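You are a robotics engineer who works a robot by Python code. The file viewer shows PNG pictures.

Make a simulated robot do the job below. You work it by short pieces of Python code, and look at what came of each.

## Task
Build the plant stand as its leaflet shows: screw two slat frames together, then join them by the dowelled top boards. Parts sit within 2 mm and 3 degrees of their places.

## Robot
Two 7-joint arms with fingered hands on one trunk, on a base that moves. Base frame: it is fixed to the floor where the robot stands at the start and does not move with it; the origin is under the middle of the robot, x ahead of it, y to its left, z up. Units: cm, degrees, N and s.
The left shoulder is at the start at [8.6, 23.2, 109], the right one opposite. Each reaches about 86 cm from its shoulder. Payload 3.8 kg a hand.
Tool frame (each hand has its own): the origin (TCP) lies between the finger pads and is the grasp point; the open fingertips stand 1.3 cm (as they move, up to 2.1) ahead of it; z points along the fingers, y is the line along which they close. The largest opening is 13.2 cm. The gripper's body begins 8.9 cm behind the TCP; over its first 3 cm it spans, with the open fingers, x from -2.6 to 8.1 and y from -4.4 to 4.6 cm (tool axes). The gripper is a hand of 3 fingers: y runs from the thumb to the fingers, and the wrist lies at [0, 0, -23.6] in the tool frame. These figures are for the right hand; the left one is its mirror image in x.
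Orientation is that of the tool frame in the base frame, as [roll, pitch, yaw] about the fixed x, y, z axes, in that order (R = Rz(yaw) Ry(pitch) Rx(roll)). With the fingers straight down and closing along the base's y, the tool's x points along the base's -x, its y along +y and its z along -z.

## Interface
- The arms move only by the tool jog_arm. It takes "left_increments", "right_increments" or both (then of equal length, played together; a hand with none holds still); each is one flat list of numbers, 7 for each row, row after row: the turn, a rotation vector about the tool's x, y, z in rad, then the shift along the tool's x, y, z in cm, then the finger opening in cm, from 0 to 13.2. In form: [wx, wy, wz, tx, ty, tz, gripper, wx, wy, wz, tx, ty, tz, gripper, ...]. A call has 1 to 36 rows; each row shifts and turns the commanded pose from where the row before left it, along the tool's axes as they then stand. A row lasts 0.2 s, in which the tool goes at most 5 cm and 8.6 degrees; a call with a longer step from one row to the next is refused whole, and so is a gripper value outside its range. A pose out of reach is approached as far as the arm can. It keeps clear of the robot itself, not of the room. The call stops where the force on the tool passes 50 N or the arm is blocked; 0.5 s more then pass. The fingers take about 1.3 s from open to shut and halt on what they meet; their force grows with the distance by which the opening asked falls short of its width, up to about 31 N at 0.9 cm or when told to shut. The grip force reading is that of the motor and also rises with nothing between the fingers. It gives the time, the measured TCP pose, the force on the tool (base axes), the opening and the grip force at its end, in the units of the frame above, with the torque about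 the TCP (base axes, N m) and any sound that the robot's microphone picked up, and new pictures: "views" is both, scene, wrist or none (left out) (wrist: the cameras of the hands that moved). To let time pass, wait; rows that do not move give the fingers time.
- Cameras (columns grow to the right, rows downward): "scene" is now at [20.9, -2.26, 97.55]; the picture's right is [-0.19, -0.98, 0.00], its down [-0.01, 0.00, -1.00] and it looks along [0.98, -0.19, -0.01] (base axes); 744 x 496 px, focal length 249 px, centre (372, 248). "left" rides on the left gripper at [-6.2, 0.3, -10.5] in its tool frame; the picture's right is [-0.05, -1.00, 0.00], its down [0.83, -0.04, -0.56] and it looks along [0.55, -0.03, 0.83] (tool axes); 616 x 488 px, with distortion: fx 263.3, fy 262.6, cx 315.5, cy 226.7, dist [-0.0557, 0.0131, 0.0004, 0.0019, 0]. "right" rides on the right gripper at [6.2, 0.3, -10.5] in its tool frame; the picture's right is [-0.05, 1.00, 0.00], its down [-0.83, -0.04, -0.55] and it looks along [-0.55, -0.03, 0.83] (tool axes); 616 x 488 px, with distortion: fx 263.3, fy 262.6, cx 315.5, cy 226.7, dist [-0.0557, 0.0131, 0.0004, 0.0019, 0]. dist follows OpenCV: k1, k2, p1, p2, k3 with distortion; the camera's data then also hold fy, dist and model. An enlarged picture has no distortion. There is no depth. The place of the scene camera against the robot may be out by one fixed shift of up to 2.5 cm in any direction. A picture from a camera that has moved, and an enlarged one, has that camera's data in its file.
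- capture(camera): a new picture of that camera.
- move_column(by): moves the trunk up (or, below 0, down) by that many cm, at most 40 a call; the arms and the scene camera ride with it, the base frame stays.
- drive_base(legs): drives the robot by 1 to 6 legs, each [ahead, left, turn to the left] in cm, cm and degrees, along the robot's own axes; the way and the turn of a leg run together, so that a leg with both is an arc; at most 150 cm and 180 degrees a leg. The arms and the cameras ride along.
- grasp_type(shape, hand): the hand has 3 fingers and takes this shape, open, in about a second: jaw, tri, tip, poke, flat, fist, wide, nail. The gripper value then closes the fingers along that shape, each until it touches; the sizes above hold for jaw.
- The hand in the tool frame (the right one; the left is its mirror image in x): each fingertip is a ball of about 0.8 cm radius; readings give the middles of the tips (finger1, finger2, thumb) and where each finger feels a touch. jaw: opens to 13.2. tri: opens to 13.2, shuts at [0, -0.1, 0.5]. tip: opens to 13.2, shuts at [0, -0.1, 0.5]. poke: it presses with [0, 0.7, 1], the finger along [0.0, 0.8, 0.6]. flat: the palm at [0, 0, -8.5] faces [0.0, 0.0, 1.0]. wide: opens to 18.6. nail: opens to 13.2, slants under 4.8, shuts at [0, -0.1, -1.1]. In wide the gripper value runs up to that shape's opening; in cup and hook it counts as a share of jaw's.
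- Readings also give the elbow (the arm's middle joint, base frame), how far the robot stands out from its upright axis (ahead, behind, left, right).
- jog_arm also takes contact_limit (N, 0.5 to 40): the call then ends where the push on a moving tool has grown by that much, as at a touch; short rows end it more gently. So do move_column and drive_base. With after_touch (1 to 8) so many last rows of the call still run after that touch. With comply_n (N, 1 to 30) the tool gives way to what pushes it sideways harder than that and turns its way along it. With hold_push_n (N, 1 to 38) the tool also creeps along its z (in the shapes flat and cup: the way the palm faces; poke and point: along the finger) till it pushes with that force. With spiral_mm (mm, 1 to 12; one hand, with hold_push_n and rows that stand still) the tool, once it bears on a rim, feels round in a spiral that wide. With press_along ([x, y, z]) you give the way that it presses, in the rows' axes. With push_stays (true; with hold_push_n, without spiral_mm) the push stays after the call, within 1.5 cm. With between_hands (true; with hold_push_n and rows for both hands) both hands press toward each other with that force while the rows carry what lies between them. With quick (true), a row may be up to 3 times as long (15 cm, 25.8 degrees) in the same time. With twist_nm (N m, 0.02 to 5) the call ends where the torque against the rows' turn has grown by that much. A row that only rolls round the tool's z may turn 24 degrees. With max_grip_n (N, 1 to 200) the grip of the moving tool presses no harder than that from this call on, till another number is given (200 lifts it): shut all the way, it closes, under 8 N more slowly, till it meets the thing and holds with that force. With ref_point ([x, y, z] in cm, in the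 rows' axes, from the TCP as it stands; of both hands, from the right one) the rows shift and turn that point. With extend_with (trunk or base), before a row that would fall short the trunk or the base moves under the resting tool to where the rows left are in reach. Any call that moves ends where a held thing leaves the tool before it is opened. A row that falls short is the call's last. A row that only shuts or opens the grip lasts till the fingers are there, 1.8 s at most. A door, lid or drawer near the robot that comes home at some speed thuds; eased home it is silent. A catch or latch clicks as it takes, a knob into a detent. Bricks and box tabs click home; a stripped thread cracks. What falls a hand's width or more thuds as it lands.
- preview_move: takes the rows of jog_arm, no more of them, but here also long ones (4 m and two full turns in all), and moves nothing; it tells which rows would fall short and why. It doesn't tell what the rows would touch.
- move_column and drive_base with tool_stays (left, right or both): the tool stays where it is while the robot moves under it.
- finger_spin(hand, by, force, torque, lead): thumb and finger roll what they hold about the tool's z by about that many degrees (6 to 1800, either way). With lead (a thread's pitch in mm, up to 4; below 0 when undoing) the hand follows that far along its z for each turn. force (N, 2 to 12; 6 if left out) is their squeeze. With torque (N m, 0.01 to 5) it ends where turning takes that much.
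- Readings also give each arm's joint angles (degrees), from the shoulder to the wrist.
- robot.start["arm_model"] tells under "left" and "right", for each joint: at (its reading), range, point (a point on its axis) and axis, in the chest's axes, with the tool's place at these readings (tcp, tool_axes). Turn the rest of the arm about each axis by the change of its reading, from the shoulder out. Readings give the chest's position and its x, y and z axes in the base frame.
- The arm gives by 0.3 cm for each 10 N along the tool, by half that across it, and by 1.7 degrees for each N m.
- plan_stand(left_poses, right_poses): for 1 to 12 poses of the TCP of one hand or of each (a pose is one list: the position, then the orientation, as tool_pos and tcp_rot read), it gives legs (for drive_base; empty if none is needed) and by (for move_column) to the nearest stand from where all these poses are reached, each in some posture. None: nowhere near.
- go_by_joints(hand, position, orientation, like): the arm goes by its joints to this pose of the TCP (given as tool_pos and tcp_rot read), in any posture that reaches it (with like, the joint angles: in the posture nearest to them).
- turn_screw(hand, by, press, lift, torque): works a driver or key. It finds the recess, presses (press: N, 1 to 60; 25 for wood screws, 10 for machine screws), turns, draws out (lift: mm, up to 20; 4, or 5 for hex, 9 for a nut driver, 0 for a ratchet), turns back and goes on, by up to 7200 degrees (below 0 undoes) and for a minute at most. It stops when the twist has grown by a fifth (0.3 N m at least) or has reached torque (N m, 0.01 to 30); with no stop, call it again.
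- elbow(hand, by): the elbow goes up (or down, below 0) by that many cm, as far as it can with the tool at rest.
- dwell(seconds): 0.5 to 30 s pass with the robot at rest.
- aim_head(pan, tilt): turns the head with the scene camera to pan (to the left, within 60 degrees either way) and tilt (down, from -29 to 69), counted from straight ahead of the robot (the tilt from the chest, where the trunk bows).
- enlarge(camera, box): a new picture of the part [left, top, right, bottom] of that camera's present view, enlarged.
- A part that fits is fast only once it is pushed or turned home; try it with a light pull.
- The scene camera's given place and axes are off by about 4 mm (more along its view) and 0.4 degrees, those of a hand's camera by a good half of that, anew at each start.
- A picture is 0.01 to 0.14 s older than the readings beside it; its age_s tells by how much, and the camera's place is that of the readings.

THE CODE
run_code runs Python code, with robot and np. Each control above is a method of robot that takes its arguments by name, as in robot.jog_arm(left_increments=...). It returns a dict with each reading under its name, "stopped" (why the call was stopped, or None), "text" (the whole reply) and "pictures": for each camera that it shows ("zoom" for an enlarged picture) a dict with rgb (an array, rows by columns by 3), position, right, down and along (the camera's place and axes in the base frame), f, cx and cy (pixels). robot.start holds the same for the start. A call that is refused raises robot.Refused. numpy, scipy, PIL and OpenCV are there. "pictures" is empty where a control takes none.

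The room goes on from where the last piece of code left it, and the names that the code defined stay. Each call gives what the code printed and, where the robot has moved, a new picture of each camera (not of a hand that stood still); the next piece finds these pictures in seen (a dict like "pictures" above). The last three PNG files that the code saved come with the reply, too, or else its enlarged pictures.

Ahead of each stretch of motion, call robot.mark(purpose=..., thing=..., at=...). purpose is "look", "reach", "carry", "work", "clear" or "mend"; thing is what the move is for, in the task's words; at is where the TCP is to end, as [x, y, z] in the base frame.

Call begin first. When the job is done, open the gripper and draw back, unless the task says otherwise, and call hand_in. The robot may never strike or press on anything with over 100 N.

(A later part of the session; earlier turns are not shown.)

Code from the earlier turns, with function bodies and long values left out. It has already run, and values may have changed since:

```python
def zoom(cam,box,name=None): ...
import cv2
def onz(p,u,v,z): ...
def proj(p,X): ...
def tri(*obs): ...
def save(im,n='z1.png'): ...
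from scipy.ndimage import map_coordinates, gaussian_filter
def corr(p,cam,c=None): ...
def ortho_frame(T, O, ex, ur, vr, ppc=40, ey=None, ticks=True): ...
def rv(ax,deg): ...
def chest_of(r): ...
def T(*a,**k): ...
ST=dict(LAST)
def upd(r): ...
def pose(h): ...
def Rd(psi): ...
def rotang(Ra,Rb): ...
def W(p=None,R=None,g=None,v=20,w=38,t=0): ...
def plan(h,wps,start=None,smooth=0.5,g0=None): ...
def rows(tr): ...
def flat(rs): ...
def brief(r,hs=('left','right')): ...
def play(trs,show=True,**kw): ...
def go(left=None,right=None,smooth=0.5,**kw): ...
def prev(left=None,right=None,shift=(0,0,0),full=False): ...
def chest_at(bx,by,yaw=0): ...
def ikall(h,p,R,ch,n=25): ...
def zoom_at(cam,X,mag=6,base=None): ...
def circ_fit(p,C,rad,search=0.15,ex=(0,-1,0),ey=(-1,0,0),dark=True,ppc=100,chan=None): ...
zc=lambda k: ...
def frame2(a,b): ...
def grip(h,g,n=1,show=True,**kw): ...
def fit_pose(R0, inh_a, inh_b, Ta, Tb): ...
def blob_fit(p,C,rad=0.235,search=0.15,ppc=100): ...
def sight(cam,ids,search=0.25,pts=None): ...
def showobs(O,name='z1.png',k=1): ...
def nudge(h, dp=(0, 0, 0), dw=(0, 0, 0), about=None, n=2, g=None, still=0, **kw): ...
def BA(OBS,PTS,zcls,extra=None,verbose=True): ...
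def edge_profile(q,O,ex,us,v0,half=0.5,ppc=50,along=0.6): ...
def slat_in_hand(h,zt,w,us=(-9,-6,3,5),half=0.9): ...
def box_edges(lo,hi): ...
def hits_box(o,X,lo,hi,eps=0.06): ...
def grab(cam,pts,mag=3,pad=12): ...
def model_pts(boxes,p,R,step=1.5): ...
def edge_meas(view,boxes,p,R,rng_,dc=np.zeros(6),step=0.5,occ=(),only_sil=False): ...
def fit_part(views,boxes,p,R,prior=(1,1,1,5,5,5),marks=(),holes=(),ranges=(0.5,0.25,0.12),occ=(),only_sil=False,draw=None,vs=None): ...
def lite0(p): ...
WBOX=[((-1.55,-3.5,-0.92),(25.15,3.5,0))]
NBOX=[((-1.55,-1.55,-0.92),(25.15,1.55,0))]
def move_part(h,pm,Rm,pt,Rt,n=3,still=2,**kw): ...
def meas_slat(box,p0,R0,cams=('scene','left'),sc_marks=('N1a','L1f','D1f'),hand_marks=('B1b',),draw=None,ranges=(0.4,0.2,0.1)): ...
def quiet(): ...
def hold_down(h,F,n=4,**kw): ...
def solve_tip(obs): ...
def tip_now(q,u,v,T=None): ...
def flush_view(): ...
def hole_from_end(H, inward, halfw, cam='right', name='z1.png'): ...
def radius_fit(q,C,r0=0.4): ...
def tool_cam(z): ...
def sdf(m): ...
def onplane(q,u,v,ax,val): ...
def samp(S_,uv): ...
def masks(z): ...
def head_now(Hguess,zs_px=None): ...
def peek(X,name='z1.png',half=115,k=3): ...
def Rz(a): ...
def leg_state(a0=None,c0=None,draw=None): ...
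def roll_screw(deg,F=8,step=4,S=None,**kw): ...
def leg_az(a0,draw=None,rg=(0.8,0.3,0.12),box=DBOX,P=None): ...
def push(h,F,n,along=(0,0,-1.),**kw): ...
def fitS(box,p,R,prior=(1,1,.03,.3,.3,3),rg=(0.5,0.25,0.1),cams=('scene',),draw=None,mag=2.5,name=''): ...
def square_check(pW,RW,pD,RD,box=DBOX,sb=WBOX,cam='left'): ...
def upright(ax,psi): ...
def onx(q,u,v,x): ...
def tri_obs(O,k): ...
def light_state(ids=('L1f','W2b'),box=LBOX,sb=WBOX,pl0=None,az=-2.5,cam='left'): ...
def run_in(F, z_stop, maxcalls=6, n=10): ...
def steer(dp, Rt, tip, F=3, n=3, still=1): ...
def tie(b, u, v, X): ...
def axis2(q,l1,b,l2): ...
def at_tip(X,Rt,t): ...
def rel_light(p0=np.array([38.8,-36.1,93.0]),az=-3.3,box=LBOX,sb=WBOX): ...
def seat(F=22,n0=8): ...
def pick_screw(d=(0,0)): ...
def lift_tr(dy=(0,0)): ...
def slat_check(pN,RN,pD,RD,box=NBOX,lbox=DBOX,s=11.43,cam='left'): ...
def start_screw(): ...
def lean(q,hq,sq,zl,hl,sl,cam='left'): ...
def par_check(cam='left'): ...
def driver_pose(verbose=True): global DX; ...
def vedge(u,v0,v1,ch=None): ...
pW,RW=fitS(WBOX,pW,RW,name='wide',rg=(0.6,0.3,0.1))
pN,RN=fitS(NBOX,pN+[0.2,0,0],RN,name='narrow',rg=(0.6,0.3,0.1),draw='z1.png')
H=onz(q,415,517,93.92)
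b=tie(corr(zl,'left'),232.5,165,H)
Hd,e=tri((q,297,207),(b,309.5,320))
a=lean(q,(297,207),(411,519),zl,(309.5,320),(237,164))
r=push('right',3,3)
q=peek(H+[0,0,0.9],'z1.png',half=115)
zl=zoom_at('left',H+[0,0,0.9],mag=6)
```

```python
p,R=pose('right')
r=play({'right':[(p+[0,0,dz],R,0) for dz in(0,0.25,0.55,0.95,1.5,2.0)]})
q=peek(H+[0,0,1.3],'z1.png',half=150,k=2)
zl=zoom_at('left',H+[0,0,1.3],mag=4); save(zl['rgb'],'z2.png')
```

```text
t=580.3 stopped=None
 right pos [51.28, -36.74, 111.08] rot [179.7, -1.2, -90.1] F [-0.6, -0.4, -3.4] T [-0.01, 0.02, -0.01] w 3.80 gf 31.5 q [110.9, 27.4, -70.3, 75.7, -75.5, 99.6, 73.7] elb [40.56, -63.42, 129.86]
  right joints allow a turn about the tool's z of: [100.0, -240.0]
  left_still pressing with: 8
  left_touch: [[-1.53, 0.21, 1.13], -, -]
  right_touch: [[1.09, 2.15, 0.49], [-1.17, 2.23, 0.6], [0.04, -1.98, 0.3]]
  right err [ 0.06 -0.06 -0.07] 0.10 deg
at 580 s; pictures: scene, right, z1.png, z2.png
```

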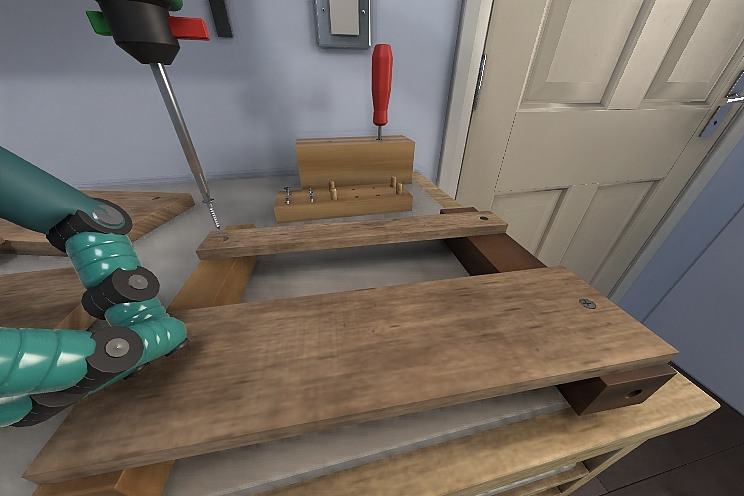

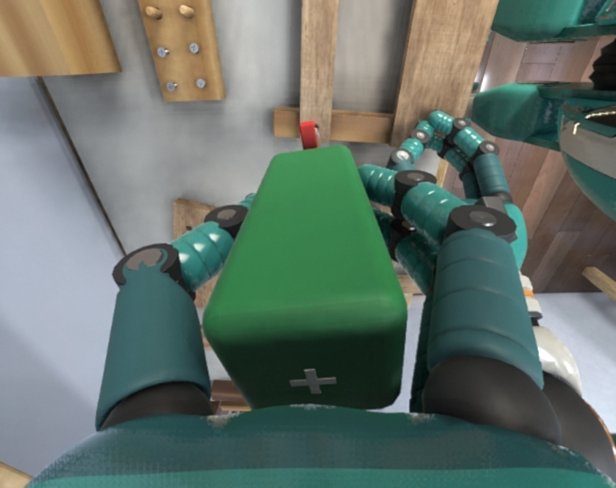

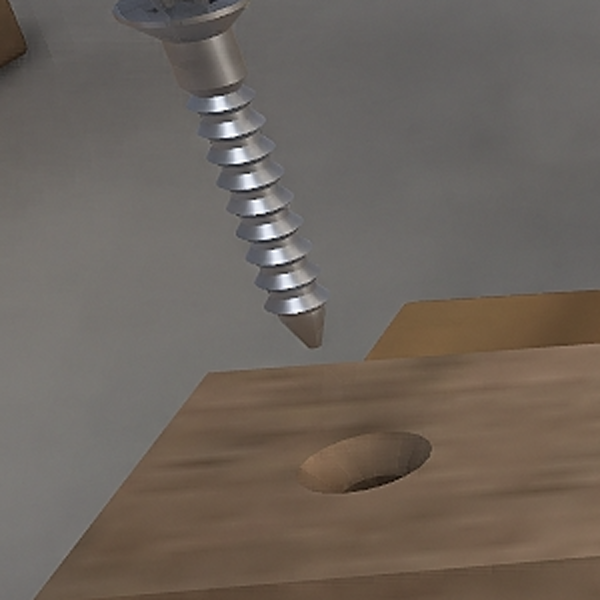

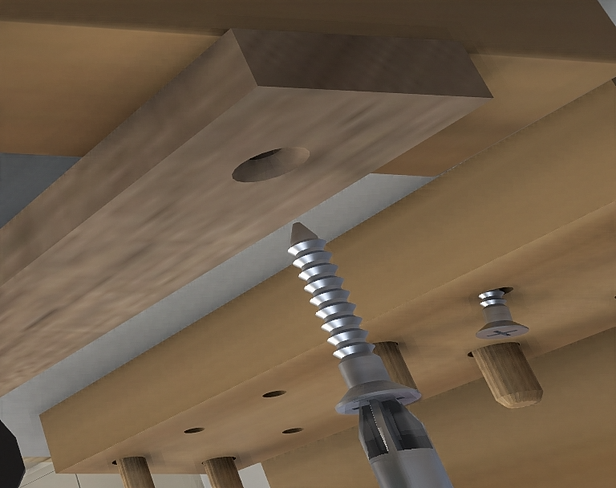

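```python
Hb=np.array([50.95,-36.88,93.92]); uL=Rz(-6.0)@[1,0,0]; vL=Rz(-6.0)@[0,1,0]
# finger A on the slat end 1.0 from its centre line, thumb on the leg's inner side 2.7 from it (near side)
thumbP=Hb-2.75*uL+(-1.28-0.8)*vL; fA=Hb-1.05*uL+(1.55+0.8)*vL
for az in(-6,-10,-12,-14):
    R_=Rd(180+az); yv=R_[:,1]; xv=np.array([yv[1],-yv[0],0])
    print(az,((fA-thumbP)@xv).round(2),((fA-thumbP)@yv).round(2))
print(Rd(168).round(2)); print(ST['left_fingertips'])
RP=Rd(168); yv=RP[:,1]; 
pc=thumbP+yv*((fA-thumbP)@yv/2); pc[2]=93.35; print(pc)
pl,Rl=pose('left'); pr,Rr=pose('right')
wl=[W(pl+[0,0.5,2.5]),W(pc+[-2,1,7],RP,5.0),W(pc+[0,0,3.5],RP,5.0)]
wr=[W(pr+[-0.3,-2,1.5]),W([46.5,-54.5,113.0])]
prev(left=wl,right=wr)
```

```text
-6 1.7 4.43
-10 1.39 4.54
-12 1.23 4.58
-14 1.07 4.62
[[-0.98  0.21  0.  ]
 [ 0.21  0.98  0.  ]
 [ 0.    0.   -1.  ]]
[[-1.27, 0.37, 0.43], [1.2, 0.32, 0.47], [-0.02, -0.48, 0.33]]
[ 48.47 -36.42  93.35]
every row is in reach
left fingertips at the last pose, as now bent (base frame): [[49.8, -36.3, 96.0], [47.5, -35.8, 95.9], [48.5, -36.9, 96.1]]
right fingertips at the last pose, as now bent (base frame): [[43.9, -55.6, 112.7], [43.7, -53.2, 112.6], [49.1, -54.4, 112.9]]
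at 580 s; pictures: scene
```

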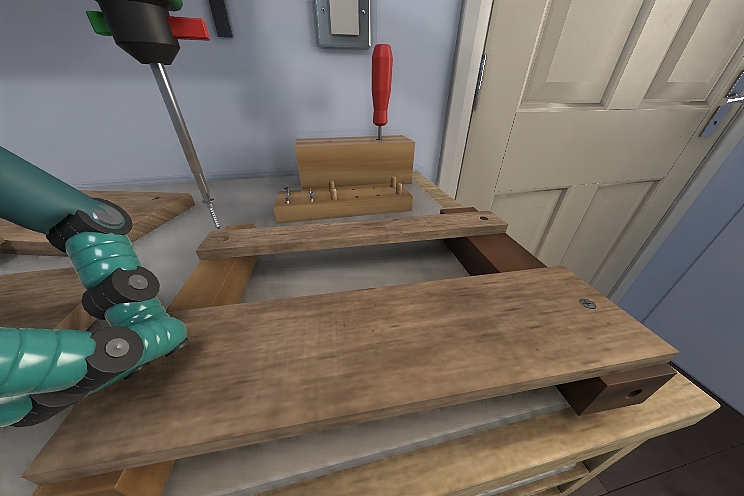

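```python
robot.mark(purpose='mend',thing='light leg',at=[float(pc[0]),float(pc[1]),93.35])
wl=[W(pl+[0,0.3,2.0],t=0.4),W(pc+[-1,0.5,5.5],RP,5.0,w=41),W(pc+[0,0,3.0],RP,5.0)]
r=go(left=wl,right=wr)
print(r['left_fingertips'])
```

```text
t=584.3 stopped=None
 left pos [48.59, -36.42, 95.91] rot [179.7, -0.4, 168.1] F [-0.4, -0.8, 0.0] T [0.0, 0.0, 0.0] w 4.87 gf 0.1 q [84.6, 38.2, -65.2, 101.4, -93.9, 95.6, -22.8] elb [40.3, -7.97, 116.95]
 right pos [46.47, -54.53, 113.08] rot [179.7, -1.2, -90.1] F [-0.1, -0.5, -2.9] T [-0.02, 0.0, 0.01] w 3.76 gf 31.2 q [103.4, 59.0, -64.1, 106.1, -69.7, 102.4, 73.1] elb [35.47, -81.04, 129.78]
  left joints allow a turn about the tool's z of: [150.0, -200.0]
  right joints allow a turn about the tool's z of: [100.0, -250.0]
  right_touch: [[1.1, 2.04, 0.5], [-1.13, 2.29, 0.59], [0.0, -1.91, 0.3]]
  left err [ 0.12 -0.   -0.44] 0.51 deg
  right err [-0.03 -0.03  0.08] 0.00 deg
[[-1.24, 3.22, 0.54], [1.18, 3.2, 0.59], [0.06, -3.38, 0.36]]
at 584 s; pictures: scene, right, left
```

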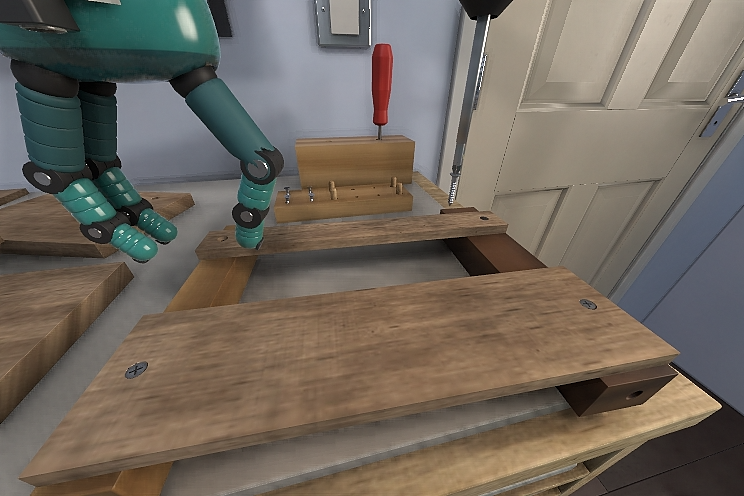

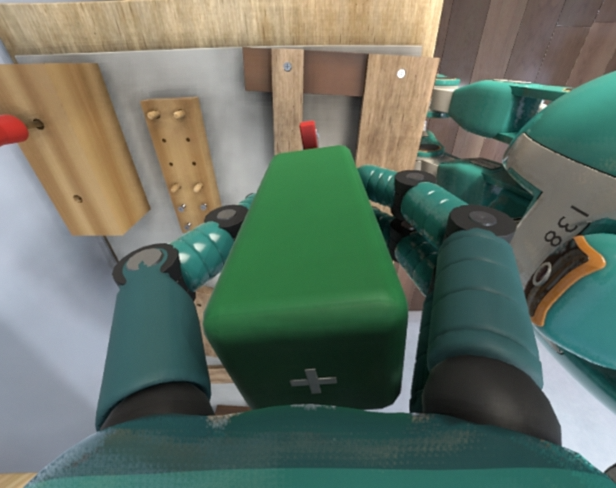

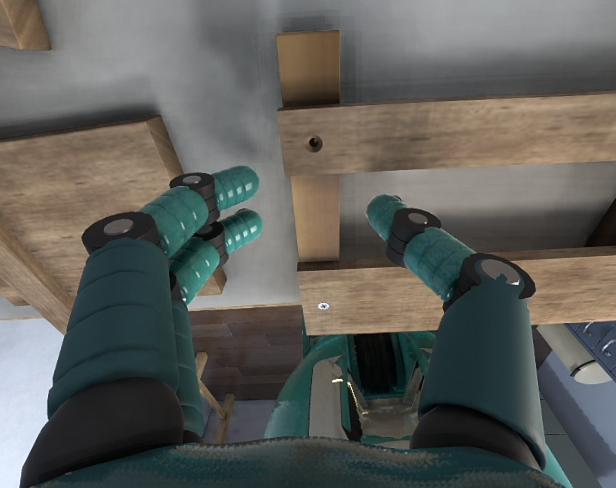

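```python
zr=zoom('right',[230,20,450,170],'z1.png'); zl=zoom('left',[240,10,620,345] if False else [236,15,616,345],'z2.png')
```

```text
at 584 s; pictures: z1.png, z2.png
```

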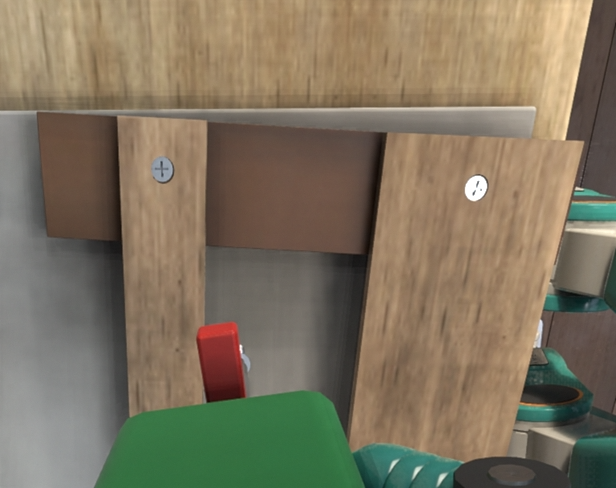

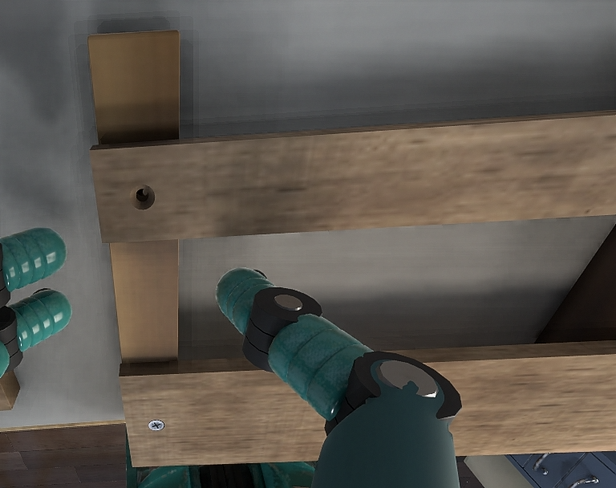

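```python
def edge_line(c,a,b,z,half=5,n=30,sig=0.7):
    # straight edge between pixels a and b of picture c; gives a point and azimuth on the plane z
    g=cv2.GaussianBlur(c['rgb'].astype(np.float32),(0,0),sig); a=np.array(a,float); b=np.array(b,float); d=(b-a)/np.linalg.norm(b-a); nn=np.array([-d[1],d[0]]); s=np.arange(-half,half+.01,.25); P=[]
    for t in np.linspace(0,1,n):
        m=a+t*(b-a); prof=np.mean([[map_coordinates(g[...,k],[(m[1]+j*d[1]+s*nn[1]),(m[0]+j*d[0]+s*nn[0])],order=1,mode='nearest') for k in range(3)] for j in(-1,0,1)],0)
        gr=np.abs(np.gradient(prof,axis=1)).sum(0); i=gr.argmax(); w=np.clip(gr-0.5*gr[i],0,None)*(np.abs(s-s[i])<2); P.append(onz(c,*(m+nn*(w@s)/w.sum()),z))
    P=np.array(P); ok=np.ones(len(P),bool)
    for it in range(3):
        m=P[ok].mean(0); u=np.linalg.svd((P[ok]-m)[:,:2])[2][0]; e=(P-m)[:,:2]@[-u[1],u[0]]; ok=np.abs(e)<max(2.5*np.median(np.abs(e[ok])),0.005)
    az=(np.degrees(np.arctan2(u[1],u[0]))+45)%180-45
    return P[ok],round(az,2),round(float(np.std(e[ok])),3)
def azim(*Ps):
    P=np.vstack(Ps); u=np.linalg.svd((P-P.mean(0))[:,:2])[2][0]; return round((np.degrees(np.arctan2(u[1],u[0]))+45)%180-45,2)
c=corr(zr,'right'); E={}
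for k,(a,b,z) in dict(Do1=((44,113),(112,116),93),Do2=((213,122),(378,131),93),Di1=((53,236),(115,240),93),Di2=((212,246),(360,253),93),Nf=((118,125),(128,405),93.92),Nn=((207,130),(204,315),93.92),Wf=((386,140),(361,435),93.92),Wn=((582,150),(511,450),93.92),We=((395,133),(575,141),93.92)).items():
    E[k]=edge_line(c,a,b,z,half=3); print(k,E[k][1:],E[k][0].mean(0))
print('dark outer',azim(E['Do1'][0],E['Do2'][0]),'inner',azim(E['Di1'][0],E['Di2'][0]))
c=corr(zl,'left')
for k,(a,b,z) in dict(Lo1=((89,45),(97,135),93),Lo2=((110,250),(119,352),93),Li1=((179,38),(179,125),93),Li2=((178,248),(177,352),93),Nf=((110,149),(605,116),93.92),Nn=((115,242),(605,215),93.92),Wf=((128,377),(250,371),93.92),Wf2=((450,361),(610,353),93.92),Wn=((140,467),(305,461),93.92),Wn2=((465,456),(610,450),93.92),Ne=((91,158),(100,236),93.92)).items():
    E[k]=edge_line(c,a,b,z,half=3); print(k,E[k][1:],E[k][0].mean(0))
print('light outer',azim(E['Lo1'][0],E['Lo2'][0]),'inner',azim(E['Li1'][0],E['Li2'][0]),'W',azim(E['Wf'][0],E['Wf2'][0]),azim(E['Wn'][0],E['Wn2'][0]))
Hl=onz(c,143,196.5,93.92); print('hole',Hl)
zz_=zoom_at('left',Hl,mag=6); k=2; u,v=proj(corr(zz_,'left'),Hl)[0]; save(cv2.resize(zz_['rgb'][int(v)-120:int(v)+120,int(u)-150:int(u)+150],None,fx=2.5,fy=2.5,interpolation=cv2.INTER_CUBIC),'z1.png')
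```

```text
Do1 (np.float64(-5.21), 0.002) [ 52.06 -62.27  93.  ]
Do2 (np.float64(-5.8), 0.003) [ 44.13 -61.45  93.  ]
Di1 (np.float64(-5.12), 0.009) [ 52.39 -58.27  93.  ]
Di2 (np.float64(-5.42), 0.008) [ 44.72 -57.48  93.  ]
Nf (np.float64(84.56), 0.003) [ 50.88 -57.09  93.92]
Nn (np.float64(84.81), 0.012) [ 47.58 -58.57  93.92]
Wf (np.float64(87.55), 0.036) [ 41.24 -56.61  93.92]
Wn (np.float64(85.09), 0.006) [ 34.4  -55.59  93.92]
We (np.float64(-5.07), 0.002) [ 37.79 -60.82  93.92]
dark outer -5.89 inner -5.8
Lo1 (np.float64(-6.76), 0.003) [ 54.31 -35.79  93.  ]
Lo2 (np.float64(-6.55), 0.003) [ 46.48 -34.93  93.  ]
Li1 (np.float64(-5.97), 0.002) [ 54.16 -38.49  93.  ]
Li2 (np.float64(-6.1), 0.005) [ 46.05 -37.57  93.  ]
Nf (np.float64(84.66), 0.002) [ 52.05 -43.44  93.92]
Nn (np.float64(84.68), 0.003) [ 48.82 -44.33  93.92]
Wf (np.float64(84.95), 0.004) [ 42.83 -37.76  93.92]
Wf2 (np.float64(85.0), 0.004) [ 41.52 -52.71  93.92]
Wn (np.float64(85.01), 0.011) [ 35.6  -39.14  93.92]
Wn2 (np.float64(84.99), 0.008) [ 34.13 -55.94  93.92]
Ne (np.float64(-5.31), 0.002) [ 51.3  -35.28  93.92]
light outer -6.33 inner -6.46 W 85.01 85.01
hole [ 51.1  -36.88  93.92]
at 584 s; pictures: z1.png
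```

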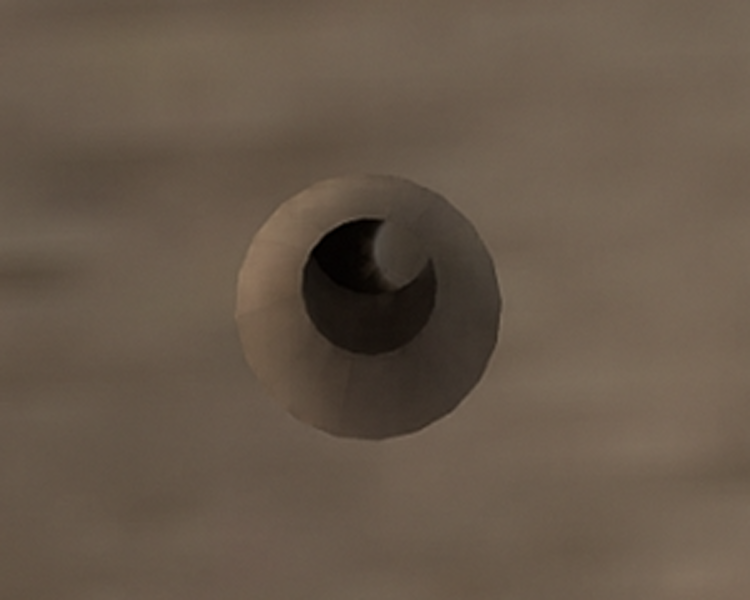

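```python
H=np.array([51.08,-36.88,93.92]); uS=Rz(-5.3)@[1,0,0]; vS=Rz(-5.3)@[0,1,0]
thumbP=H-2.75*uS-2.02*vS; RP=rv([1,0,0],3)@Rd(168); yv=Rd(168)[:,1]
pc=thumbP+yv*2.32; pc[2]=93.42; print(pc,thumbP)
r=go(left=[W(pc+[0,0,1.2],RP,4.6,v=8),W(pc,RP,4.0,v=5)],smooth=0.3)
p,R=pose('left'); print([ (p+R@np.array(t)).round(2) for t in r['left_fingertips']])
zl=zoom('left',[236,120,436,278],'z2.png')
```

```text
[ 48.64 -36.37  93.42] [ 48.16 -38.64  93.92]
t=585.4 stopped=None
 left pos [48.53, -36.35, 93.54] rot [177.3, -0.2, 167.5] F [0.3, 0.1, -0.7] T [0.02, 0.02, 0.0] w 3.95 gf 0.0 q [83.6, 36.7, -67.9, 100.8, -96.9, 95.0, -22.7] elb [40.27, -8.84, 115.79]
  left joints allow a turn about the tool's z of: [150.0, -200.0]
  right_touch: [[1.13, 2.07, 0.43], [-1.24, 2.26, 0.58], [-0.01, -1.98, 0.28]]
  left err [-0.11  0.02  0.12] 0.71 deg
[array([ 50.31, -33.83,  93.17]), array([ 48.01, -33.33,  93.22]), array([ 47.95, -39.2 ,  92.96])]
at 585 s; pictures: scene, left, z2.png
```

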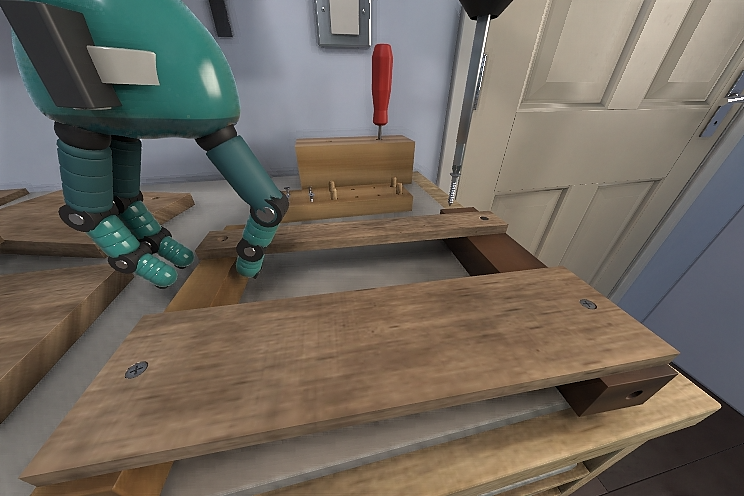

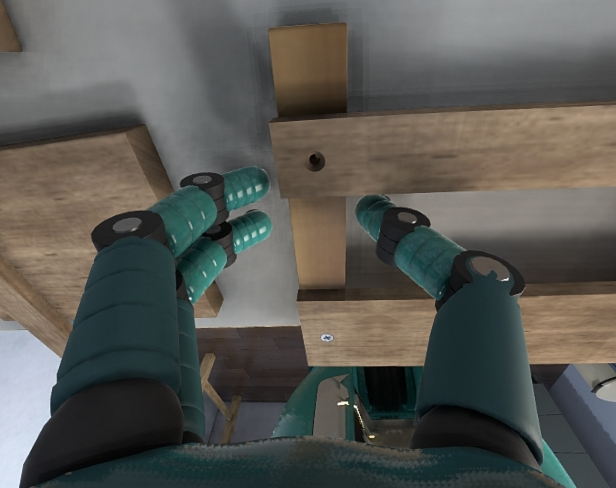

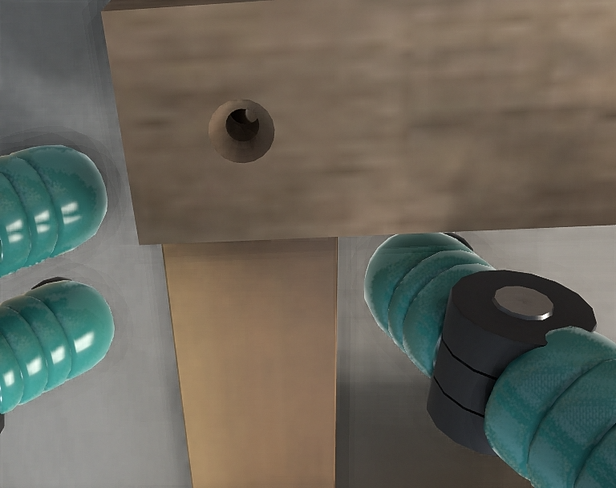

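```python
r=nudge('left',(0,0,-0.22),n=1,g=3.3,show=False,max_grip_n=12)
r=grip('left',0,n=2,max_grip_n=12)
p,R=pose('left'); print([ (p+R@np.array(t)).round(2) for t in r['left_fingertips']])
zl=zoom('left',[266,125,376,212],'z2.png')
```

```text
t=587.5 stopped=None
 left pos [48.53, -36.3, 93.22] rot [177.3, -0.3, 167.5] F [0.2, 0.3, 0.5] T [0.01, 0.01, 0.04] w 2.65 gf 12.1 q [83.4, 36.6, -68.1, 100.7, -97.1, 94.8, -22.8] elb [40.6, -8.76, 115.97]
  left joints allow a turn about the tool's z of: [150.0, -200.0]
  left_touch: [[-1.19, 1.33, 0.37], [1.09, 1.02, 0.45], [0.11, -1.55, 0.3]]
  right_touch: [[1.08, 2.12, 0.47], [-1.2, 2.32, 0.6], [-0.02, -1.95, 0.27]]
  tips [[-1.15, 1.9, 0.41], [1.22, 1.56, 0.5], [0.03, -2.29, 0.38]]
[array([ 50.07, -34.68,  92.89]), array([ 47.68, -34.49,  92.8 ]), array([ 48.01, -38.51,  92.73])]
at 588 s; pictures: scene, left, z2.png
```

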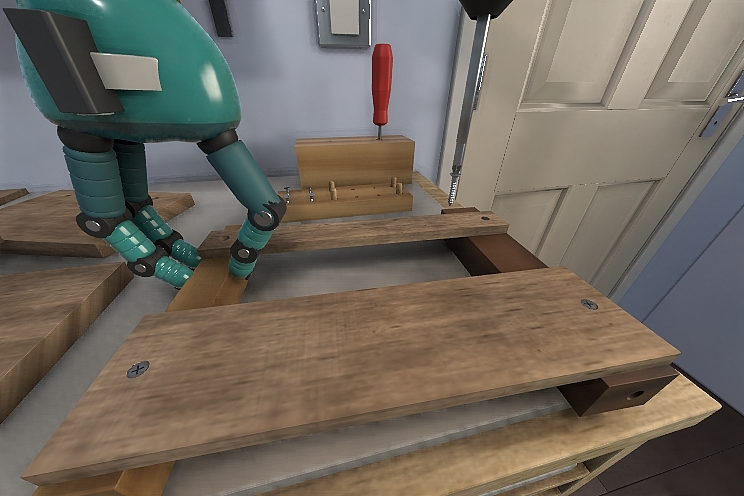

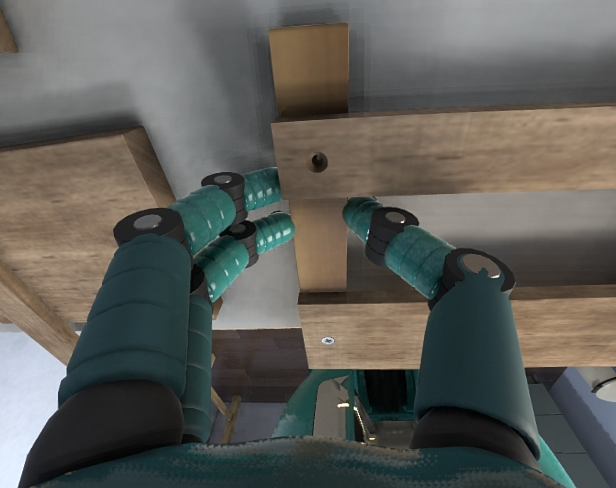

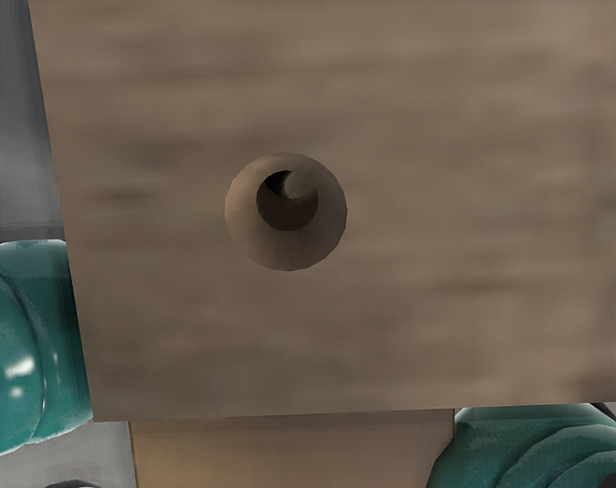

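```python
def holeview(cam,X,name='z2.png',half=0.55,ppc=550,zl_=93.0):
    z=zoom_at(cam,X,mag=6); c=corr(z,cam)
    # find the countersink's rim
    g=cv2.GaussianBlur(z['rgb'].astype(np.float32),(0,0),0.8); th=np.linspace(0,2*np.pi,72,endpoint=False); cs=np.c_[np.cos(th),np.sin(th),0*th]
    def samp(P): uv=proj(c,P); return np.array([map_coordinates(g[...,k],[uv[:,1],uv[:,0]],order=1,mode='nearest') for k in range(3)])
    best=None; X=np.array(X,float)
    for span,st in((0.36,0.03),(0.04,0.008)):
        X0=X.copy(); best=-1
        for dx in np.arange(-span,span+1e-6,st):
            for dy in np.arange(-span,span+1e-6,st):
                Xc=X0+[dx,dy,0]; s=np.sqrt(np.abs(samp(Xc+0.44*cs)-samp(Xc+0.39*cs)).sum(0)).mean()+np.sqrt(np.clip((samp(Xc-[0,0,.2]+0.235*cs)-samp(Xc-[0,0,.2]+0.185*cs)).sum(0),0,None)).mean()
                if s>best: best,X=s,Xc
    O=np.array([X[0],X[1],zl_]); im=ortho_frame([c],O,[0,-1,0],(-half,half),(-half,half),ppc=ppc,ey=[1,0,0],ticks=False).astype(np.float32)
    im=((im/max(np.percentile(im,97),1)).clip(0,1)**0.6*255).astype(np.uint8); m=int(half*ppc)
    for r_ in(0.12,0.21): cv2.circle(im,(m,m),int(r_*ppc),(0,255,0),1)
    for d in(-.2,-.1,0,.1,.2):
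        for e in(-.2,-.1,0,.1,.2): cv2.circle(im,(int(m+d*ppc),int(m+e*ppc)),1,(255,0,0),-1)
    save(im,name); print('hole',X.round(3),'(picture: right = -y, up = +x, dots 1 mm)'); return X
r=grip('left',0,n=3,max_grip_n=24)
H=holeview('left',H)
```

```text
t=588.5 stopped=None
 left pos [48.55, -36.3, 93.22] rot [177.5, -0.2, 167.6] F [0.1, -0.3, -0.4] T [-0.01, 0.02, 0.06] w 2.43 gf 23.8 q [83.4, 36.7, -68.0, 100.7, -97.1, 94.8, -22.8] elb [40.46, -8.38, 116.12]
  left joints allow a turn about the tool's z of: [150.0, -200.0]
  left_touch: [[-1.27, 1.28, 0.37], [1.05, 0.96, 0.53], [0.12, -1.59, 0.27]]
  right_touch: [[1.12, 2.09, 0.53], [-1.23, 2.32, 0.57], [0.01, -2.03, 0.27]]
  tips [[-1.2, 1.7, 0.44], [1.21, 1.53, 0.5], [-0.03, -2.2, 0.34]]
hole [ 51.2  -36.92  93.92] (picture: right = -y, up = +x, dots 1 mm)
at 589 s; pictures: scene, z2.png
```

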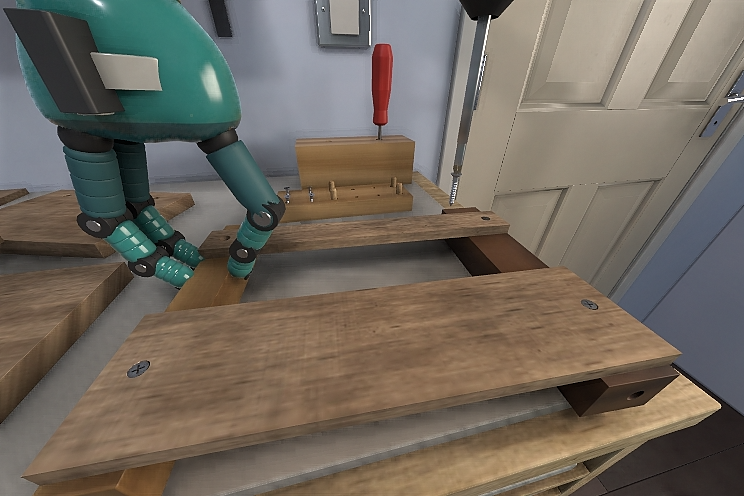

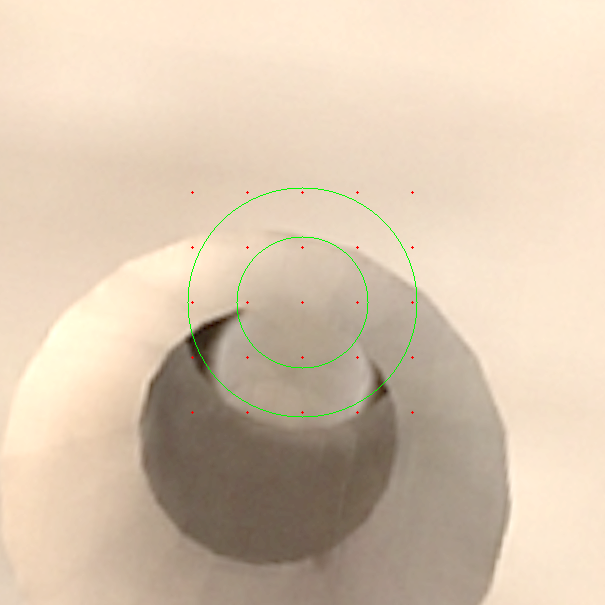

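```python
p,R=pose('left')
r=play({'left':[(p,R,0),(p,R,3.2),(p,R,4.2),(p+[0,0,0.5],R,4.2),(p+[0,0,1.6],R,4.2),(p+[0,0,2.6],R,4.2)]})
H=holeview('left',H)
zl=zoom('left',[236,15,616,345]); c=corr(zl,'left'); save(zl['rgb'],'z1.png')
```

```text
t=591.1 stopped=None
 left pos [48.68, -36.29, 95.85] rot [177.5, -0.2, 167.5] F [0.3, -0.2, -0.2] T [0.01, 0.04, -0.01] w 4.17 gf 0.1 q [85.7, 37.3, -66.3, 100.9, -94.5, 96.8, -22.6] elb [40.36, -8.77, 117.35]
  left joints allow a turn about the tool's z of: [150.0, -190.0]
  right_touch: [[1.07, 2.12, 0.48], [-1.16, 2.27, 0.72], [-0.02, -2.03, 0.23]]
  left err [0.13 0.01 0.03] 0.10 deg
hole [ 51.37 -37.01  93.92] (picture: right = -y, up = +x, dots 1 mm)
at 591 s; pictures: scene, left, z2.png, z1.png
```

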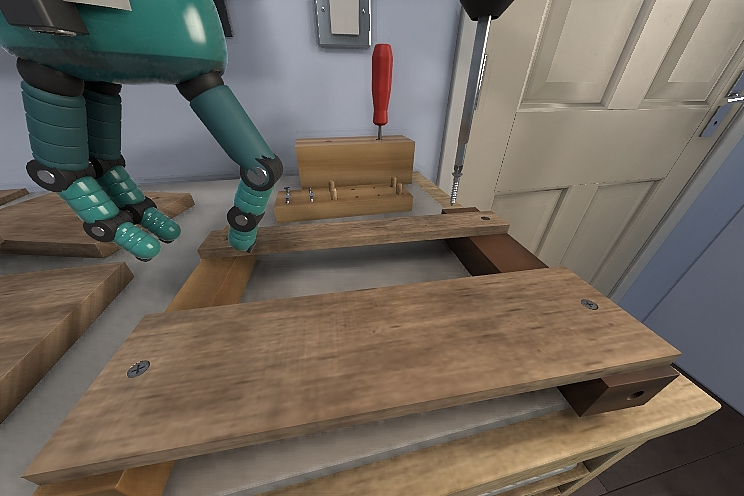

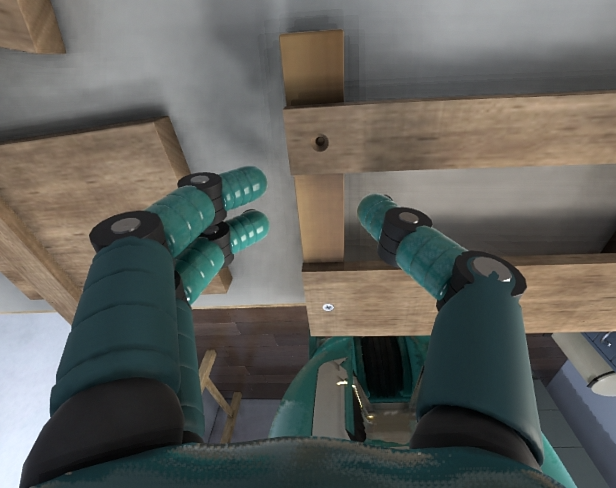

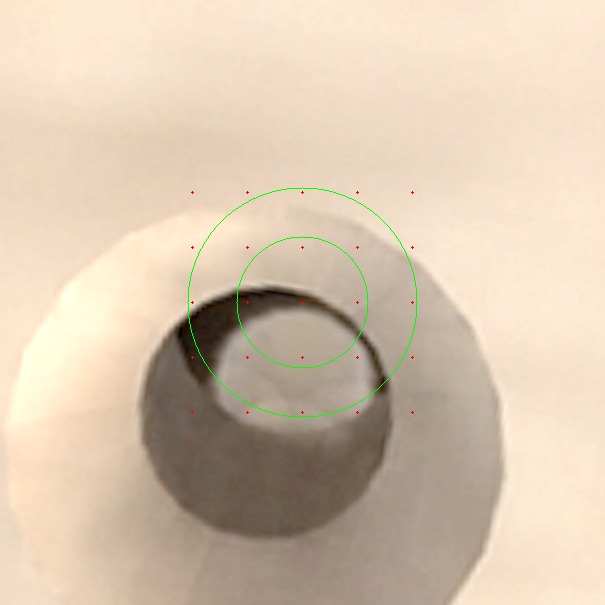

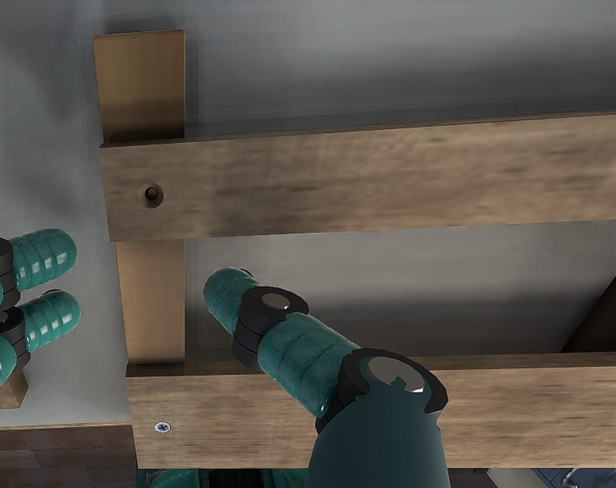

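```python
pW,RW=fitS(WBOX,pW,RW,name='wide',rg=(0.4,0.2,0.1)); pN,RN=fitS(NBOX,pN,RN,name='narrow',rg=(0.4,0.2,0.1))
Hs=pN+RN@[23.55,0,0]; print(Hs,H)
H=np.array([51.25,-36.98,93.92])
RQ=rv([1,0,0],-4)@rv([0,1,0],5.5)@Rd(264.7)
th=H-5.3*vS+(1.55+0.8+0.35)*uS; th[2]=93.65
pq=th-RQ@np.array([0,-5.9,0.4]); print(pq,[(pq+RQ@np.array(t)).round(2) for t in([1.2,5.8,.55],[-1.2,5.8,.55])])
robot.mark(purpose='mend',thing='narrow slat',at=pq.round(1).tolist())
p,R=pose('left')
wl=[W(p+[0,0,1.5],t=0.2),W(pq+[0,0,2.6],RQ,10.1,w=41),W(pq+[0,0,1.6],RQ,10.1,v=6)]
r=go(left=wl,smooth=0.4)
p,R=pose('left'); print(r['left_fingertips'],[ (p+R@np.array(t)).round(2) for t in r['left_fingertips']])
H=holeview('left',H)
```

```text
fit n [183] mad [0.004] sd [0.02 0.03 0.02 0.08 0.11 0.06] view corr [[-0.0, 0.0, 0.0, -0.0, -0.0, 0.0]]
wide [ 37.49 -59.21  93.94] [-0.01  0.06 84.71]
fit n [164] mad [0.006] sd [0.04 0.05 0.02 0.15 0.16 0.27] view corr [[-0.0, 0.0, 0.0, -0.0, -0.0, 0.0]]
narrow [ 48.87 -60.42  93.92] [ 0.06  0.02 84.14]
[ 51.27 -37.    93.91] [ 51.37 -37.01  93.92]
[ 47.64 -41.9   94.57] [array([ 41.73, -42.55,  94.63]), array([ 41.95, -40.17,  94.45])]
t=594.8 stopped=None
 left pos [47.57, -41.93, 96.39] rot [174.8, -4.1, -95.1] F [0.7, -0.5, 0.0] T [-0.01, -0.02, 0.02] w 9.97 gf 0.0 q [85.7, 30.8, -63.9, 93.7, -90.1, 94.5, 73.8] elb [41.31, -12.09, 116.37]
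  left joints allow a turn about the tool's z of: [240.0, -100.0]
  right_touch: [[1.08, 2.12, 0.43], [-1.23, 2.29, 0.71], [-0.04, -1.97, 0.23]]
  left err [-0.07 -0.03  0.22] 0.44 deg
[[-1.17, 5.81, 0.47], [1.16, 5.78, 0.54], [0.01, -5.85, 0.36]] [array([ 41.87, -40.25,  96.36]), array([ 41.68, -42.57,  96.46]), array([ 53.33, -42.52,  95.5 ])]
hole [ 51.06 -37.07  93.92] (picture: right = -y, up = +x, dots 1 mm)
at 595 s; pictures: scene, left, z2.png
```

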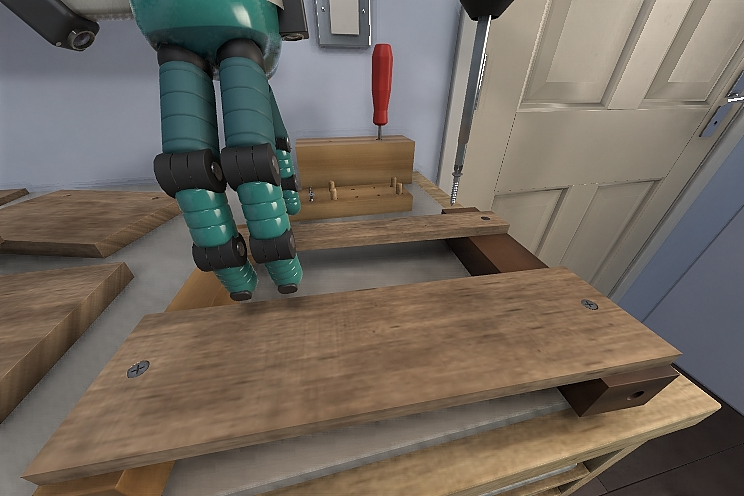

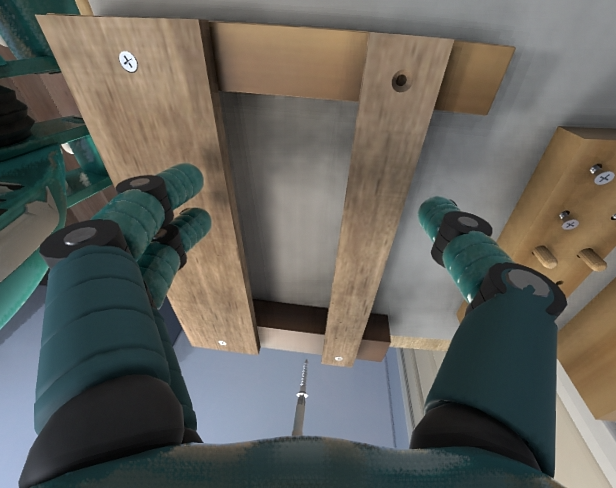

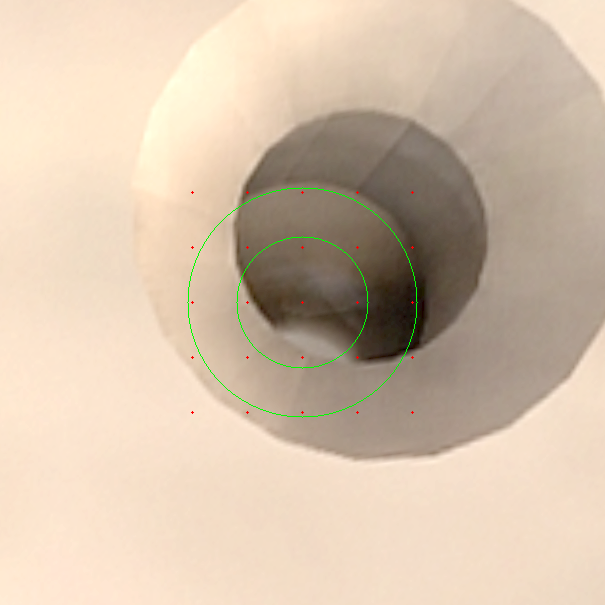

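```python
r=nudge('left',(-0.2,0,-1.4),n=2,show=False)
r=nudge('left',(0,0,-0.9),n=4,contact_limit=5)
p,R=pose('left'); print(r['left_fingertips'],[ (p+R@np.array(t)).round(2) for t in r['left_fingertips']])
H=holeview('left',H); zl=zoom('left',[330,20,530,260],'z1.png')
```

```text
t=596.7 stopped=stopped in row 3 (left hand): the force on the tool changed by as much as was asked; the commanded pose now lies on the row's line, as far along as the tool got
 left pos [47.3, -42.05, 94.84] rot [174.9, -4.1, -95.1] F [0.9, 0.4, -0.6] T [-0.01, 0.01, 0.03] w 9.97 gf 0.0 q [84.6, 30.6, -64.8, 94.0, -91.2, 93.5, 73.8] elb [40.92, -12.07, 115.7]
  left joints allow a turn about the tool's z of: [240.0, -100.0]
  stopped in row 3 (left hand): the force on the tool changed by as much as was asked; the commanded pose now lies on the row's line, as far along as the tool got
  right_touch: [[1.16, 2.08, 0.5], [-1.22, 2.31, 0.72], [-0.05, -2.01, 0.34]]
  left err [-0.22  0.01  0.83] 0.14 deg
[[-1.27, 5.91, 0.46], [1.16, 5.78, 0.54], [0.01, -5.85, 0.36]] [array([ 41.51, -40.26,  94.82]), array([ 41.41, -42.69,  94.9 ]), array([ 53.07, -42.64,  93.96])]
hole [ 50.91 -36.99  93.92] (picture: right = -y, up = +x, dots 1 mm)
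at 597 s; pictures: scene, left, z2.png, z1.png
```

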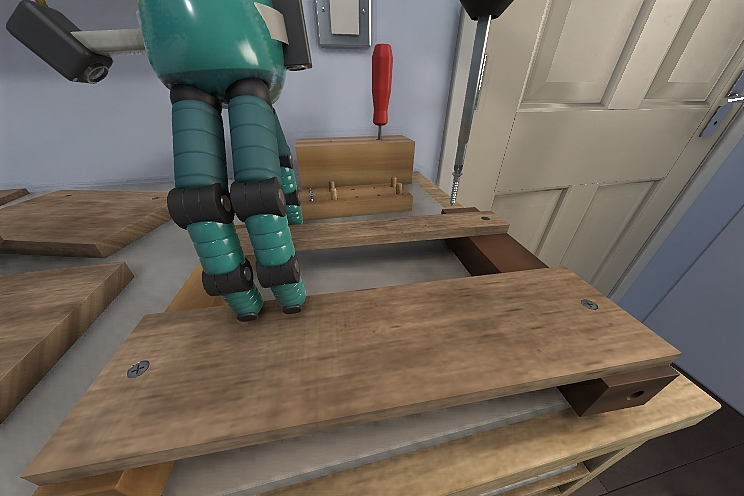

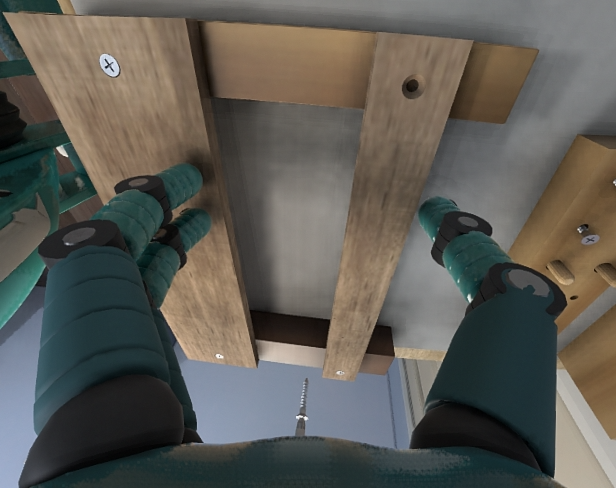

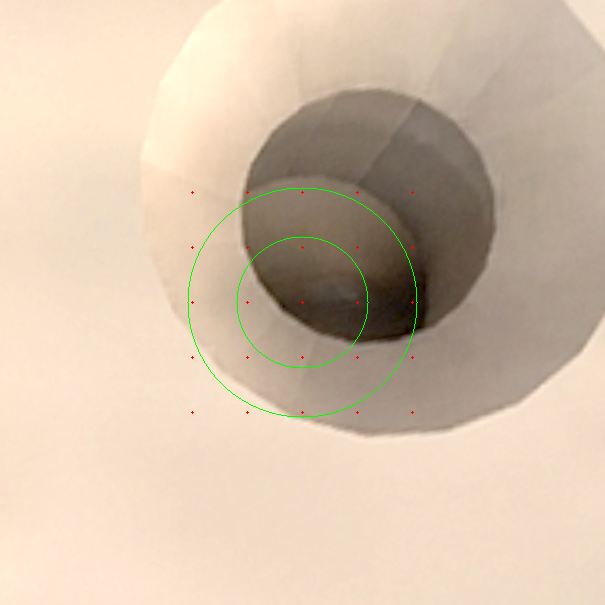

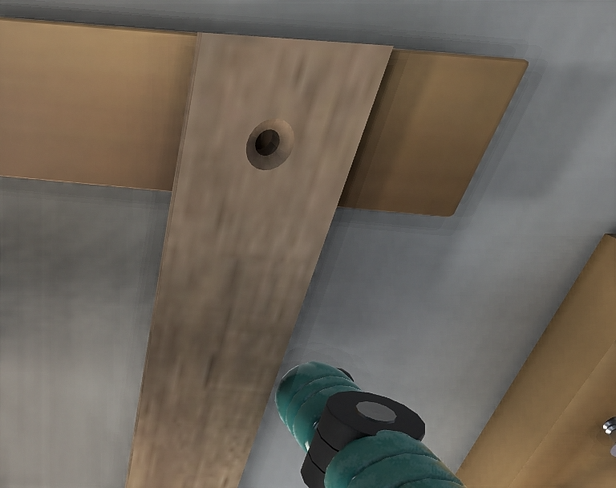

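```python
def gaps(cam='left',v=-3.0):
    # slat edges measured in one hand-camera picture
    z=zoom(cam,[160,10,560,327]); c=corr(z,cam); out={}
    for k,(o,R_,off) in dict(Wf=(pW,RW,-3.5),Nf=(pN,RN,-1.55),Nn=(pN,RN,1.55)).items():
        rng=(24.6,20.2) if k!='Nn' else (24.6,10)
        a,b=[proj(c,o+R_@[s,off,0]+DXY)[0] for s in rng]
        P,az,sd=edge_line(c,a,b,93.92,half=7); out[k]=(P.mean(0),az,sd)
    u=Rz(-5.3)@[1,0,0]; print({k:(v[1],v[2]) for k,v in out.items()},'Nf-Wf %.3f'%((out['Nf'][0]-out['Wf'][0])@u)); return out
DXY=np.array([-0.3,0,0]); o0=gaps()
r=push('left',6,2); print(r['left_tool_pos'],r['left_force'],r['left_touch'] if 'left_touch' in r else None); o1=gaps()
r=grip('left',9.72,n=2); o2=gaps(); H=holeview('left',H)
```

```text
{'Wf': (np.float64(84.82), 0.002), 'Nf': (np.float64(84.17), 0.001), 'Nn': (np.float64(84.22), 0.04)} Nf-Wf 9.682
[47.43, -42.08, 94.75] [1.9, 0.3, 6.3] [[-1.62, 6.27, 1.28], None, None]
{'Wf': (np.float64(84.98), 0.002), 'Nf': (np.float64(84.42), 0.001), 'Nn': (np.float64(84.45), 0.028)} Nf-Wf 9.633
t=598.7 stopped=None
 left pos [47.39, -42.07, 94.8] rot [174.2, -4.1, -95.1] F [1.3, 0.1, 5.2] T [0.13, 0.33, -0.07] w 9.45 gf 0.0 q [84.5, 30.3, -64.9, 93.4, -90.9, 93.6, 73.4] elb [40.81, -12.05, 115.61]
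  left joints allow a turn about the tool's z of: [240.0, -100.0]
  left_touch: [[-1.63, 6.04, 1.27], -, -]
  right_touch: [[1.06, 2.11, 0.52], [-1.15, 2.28, 0.58], [0.03, -1.97, 0.33]]
  tips [[-1.3, 5.55, 0.52], [1.25, 5.67, 0.43], [-0.02, -5.72, 0.39]]
{'Wf': (np.float64(85.07), 0.002), 'Nf': (np.float64(90.71), 0.06), 'Nn': (np.float64(83.13), 0.098)} Nf-Wf 9.712
hole [ 50.6  -36.95  93.92] (picture: right = -y, up = +x, dots 1 mm)
at 599 s; pictures: scene, left, z2.png
```

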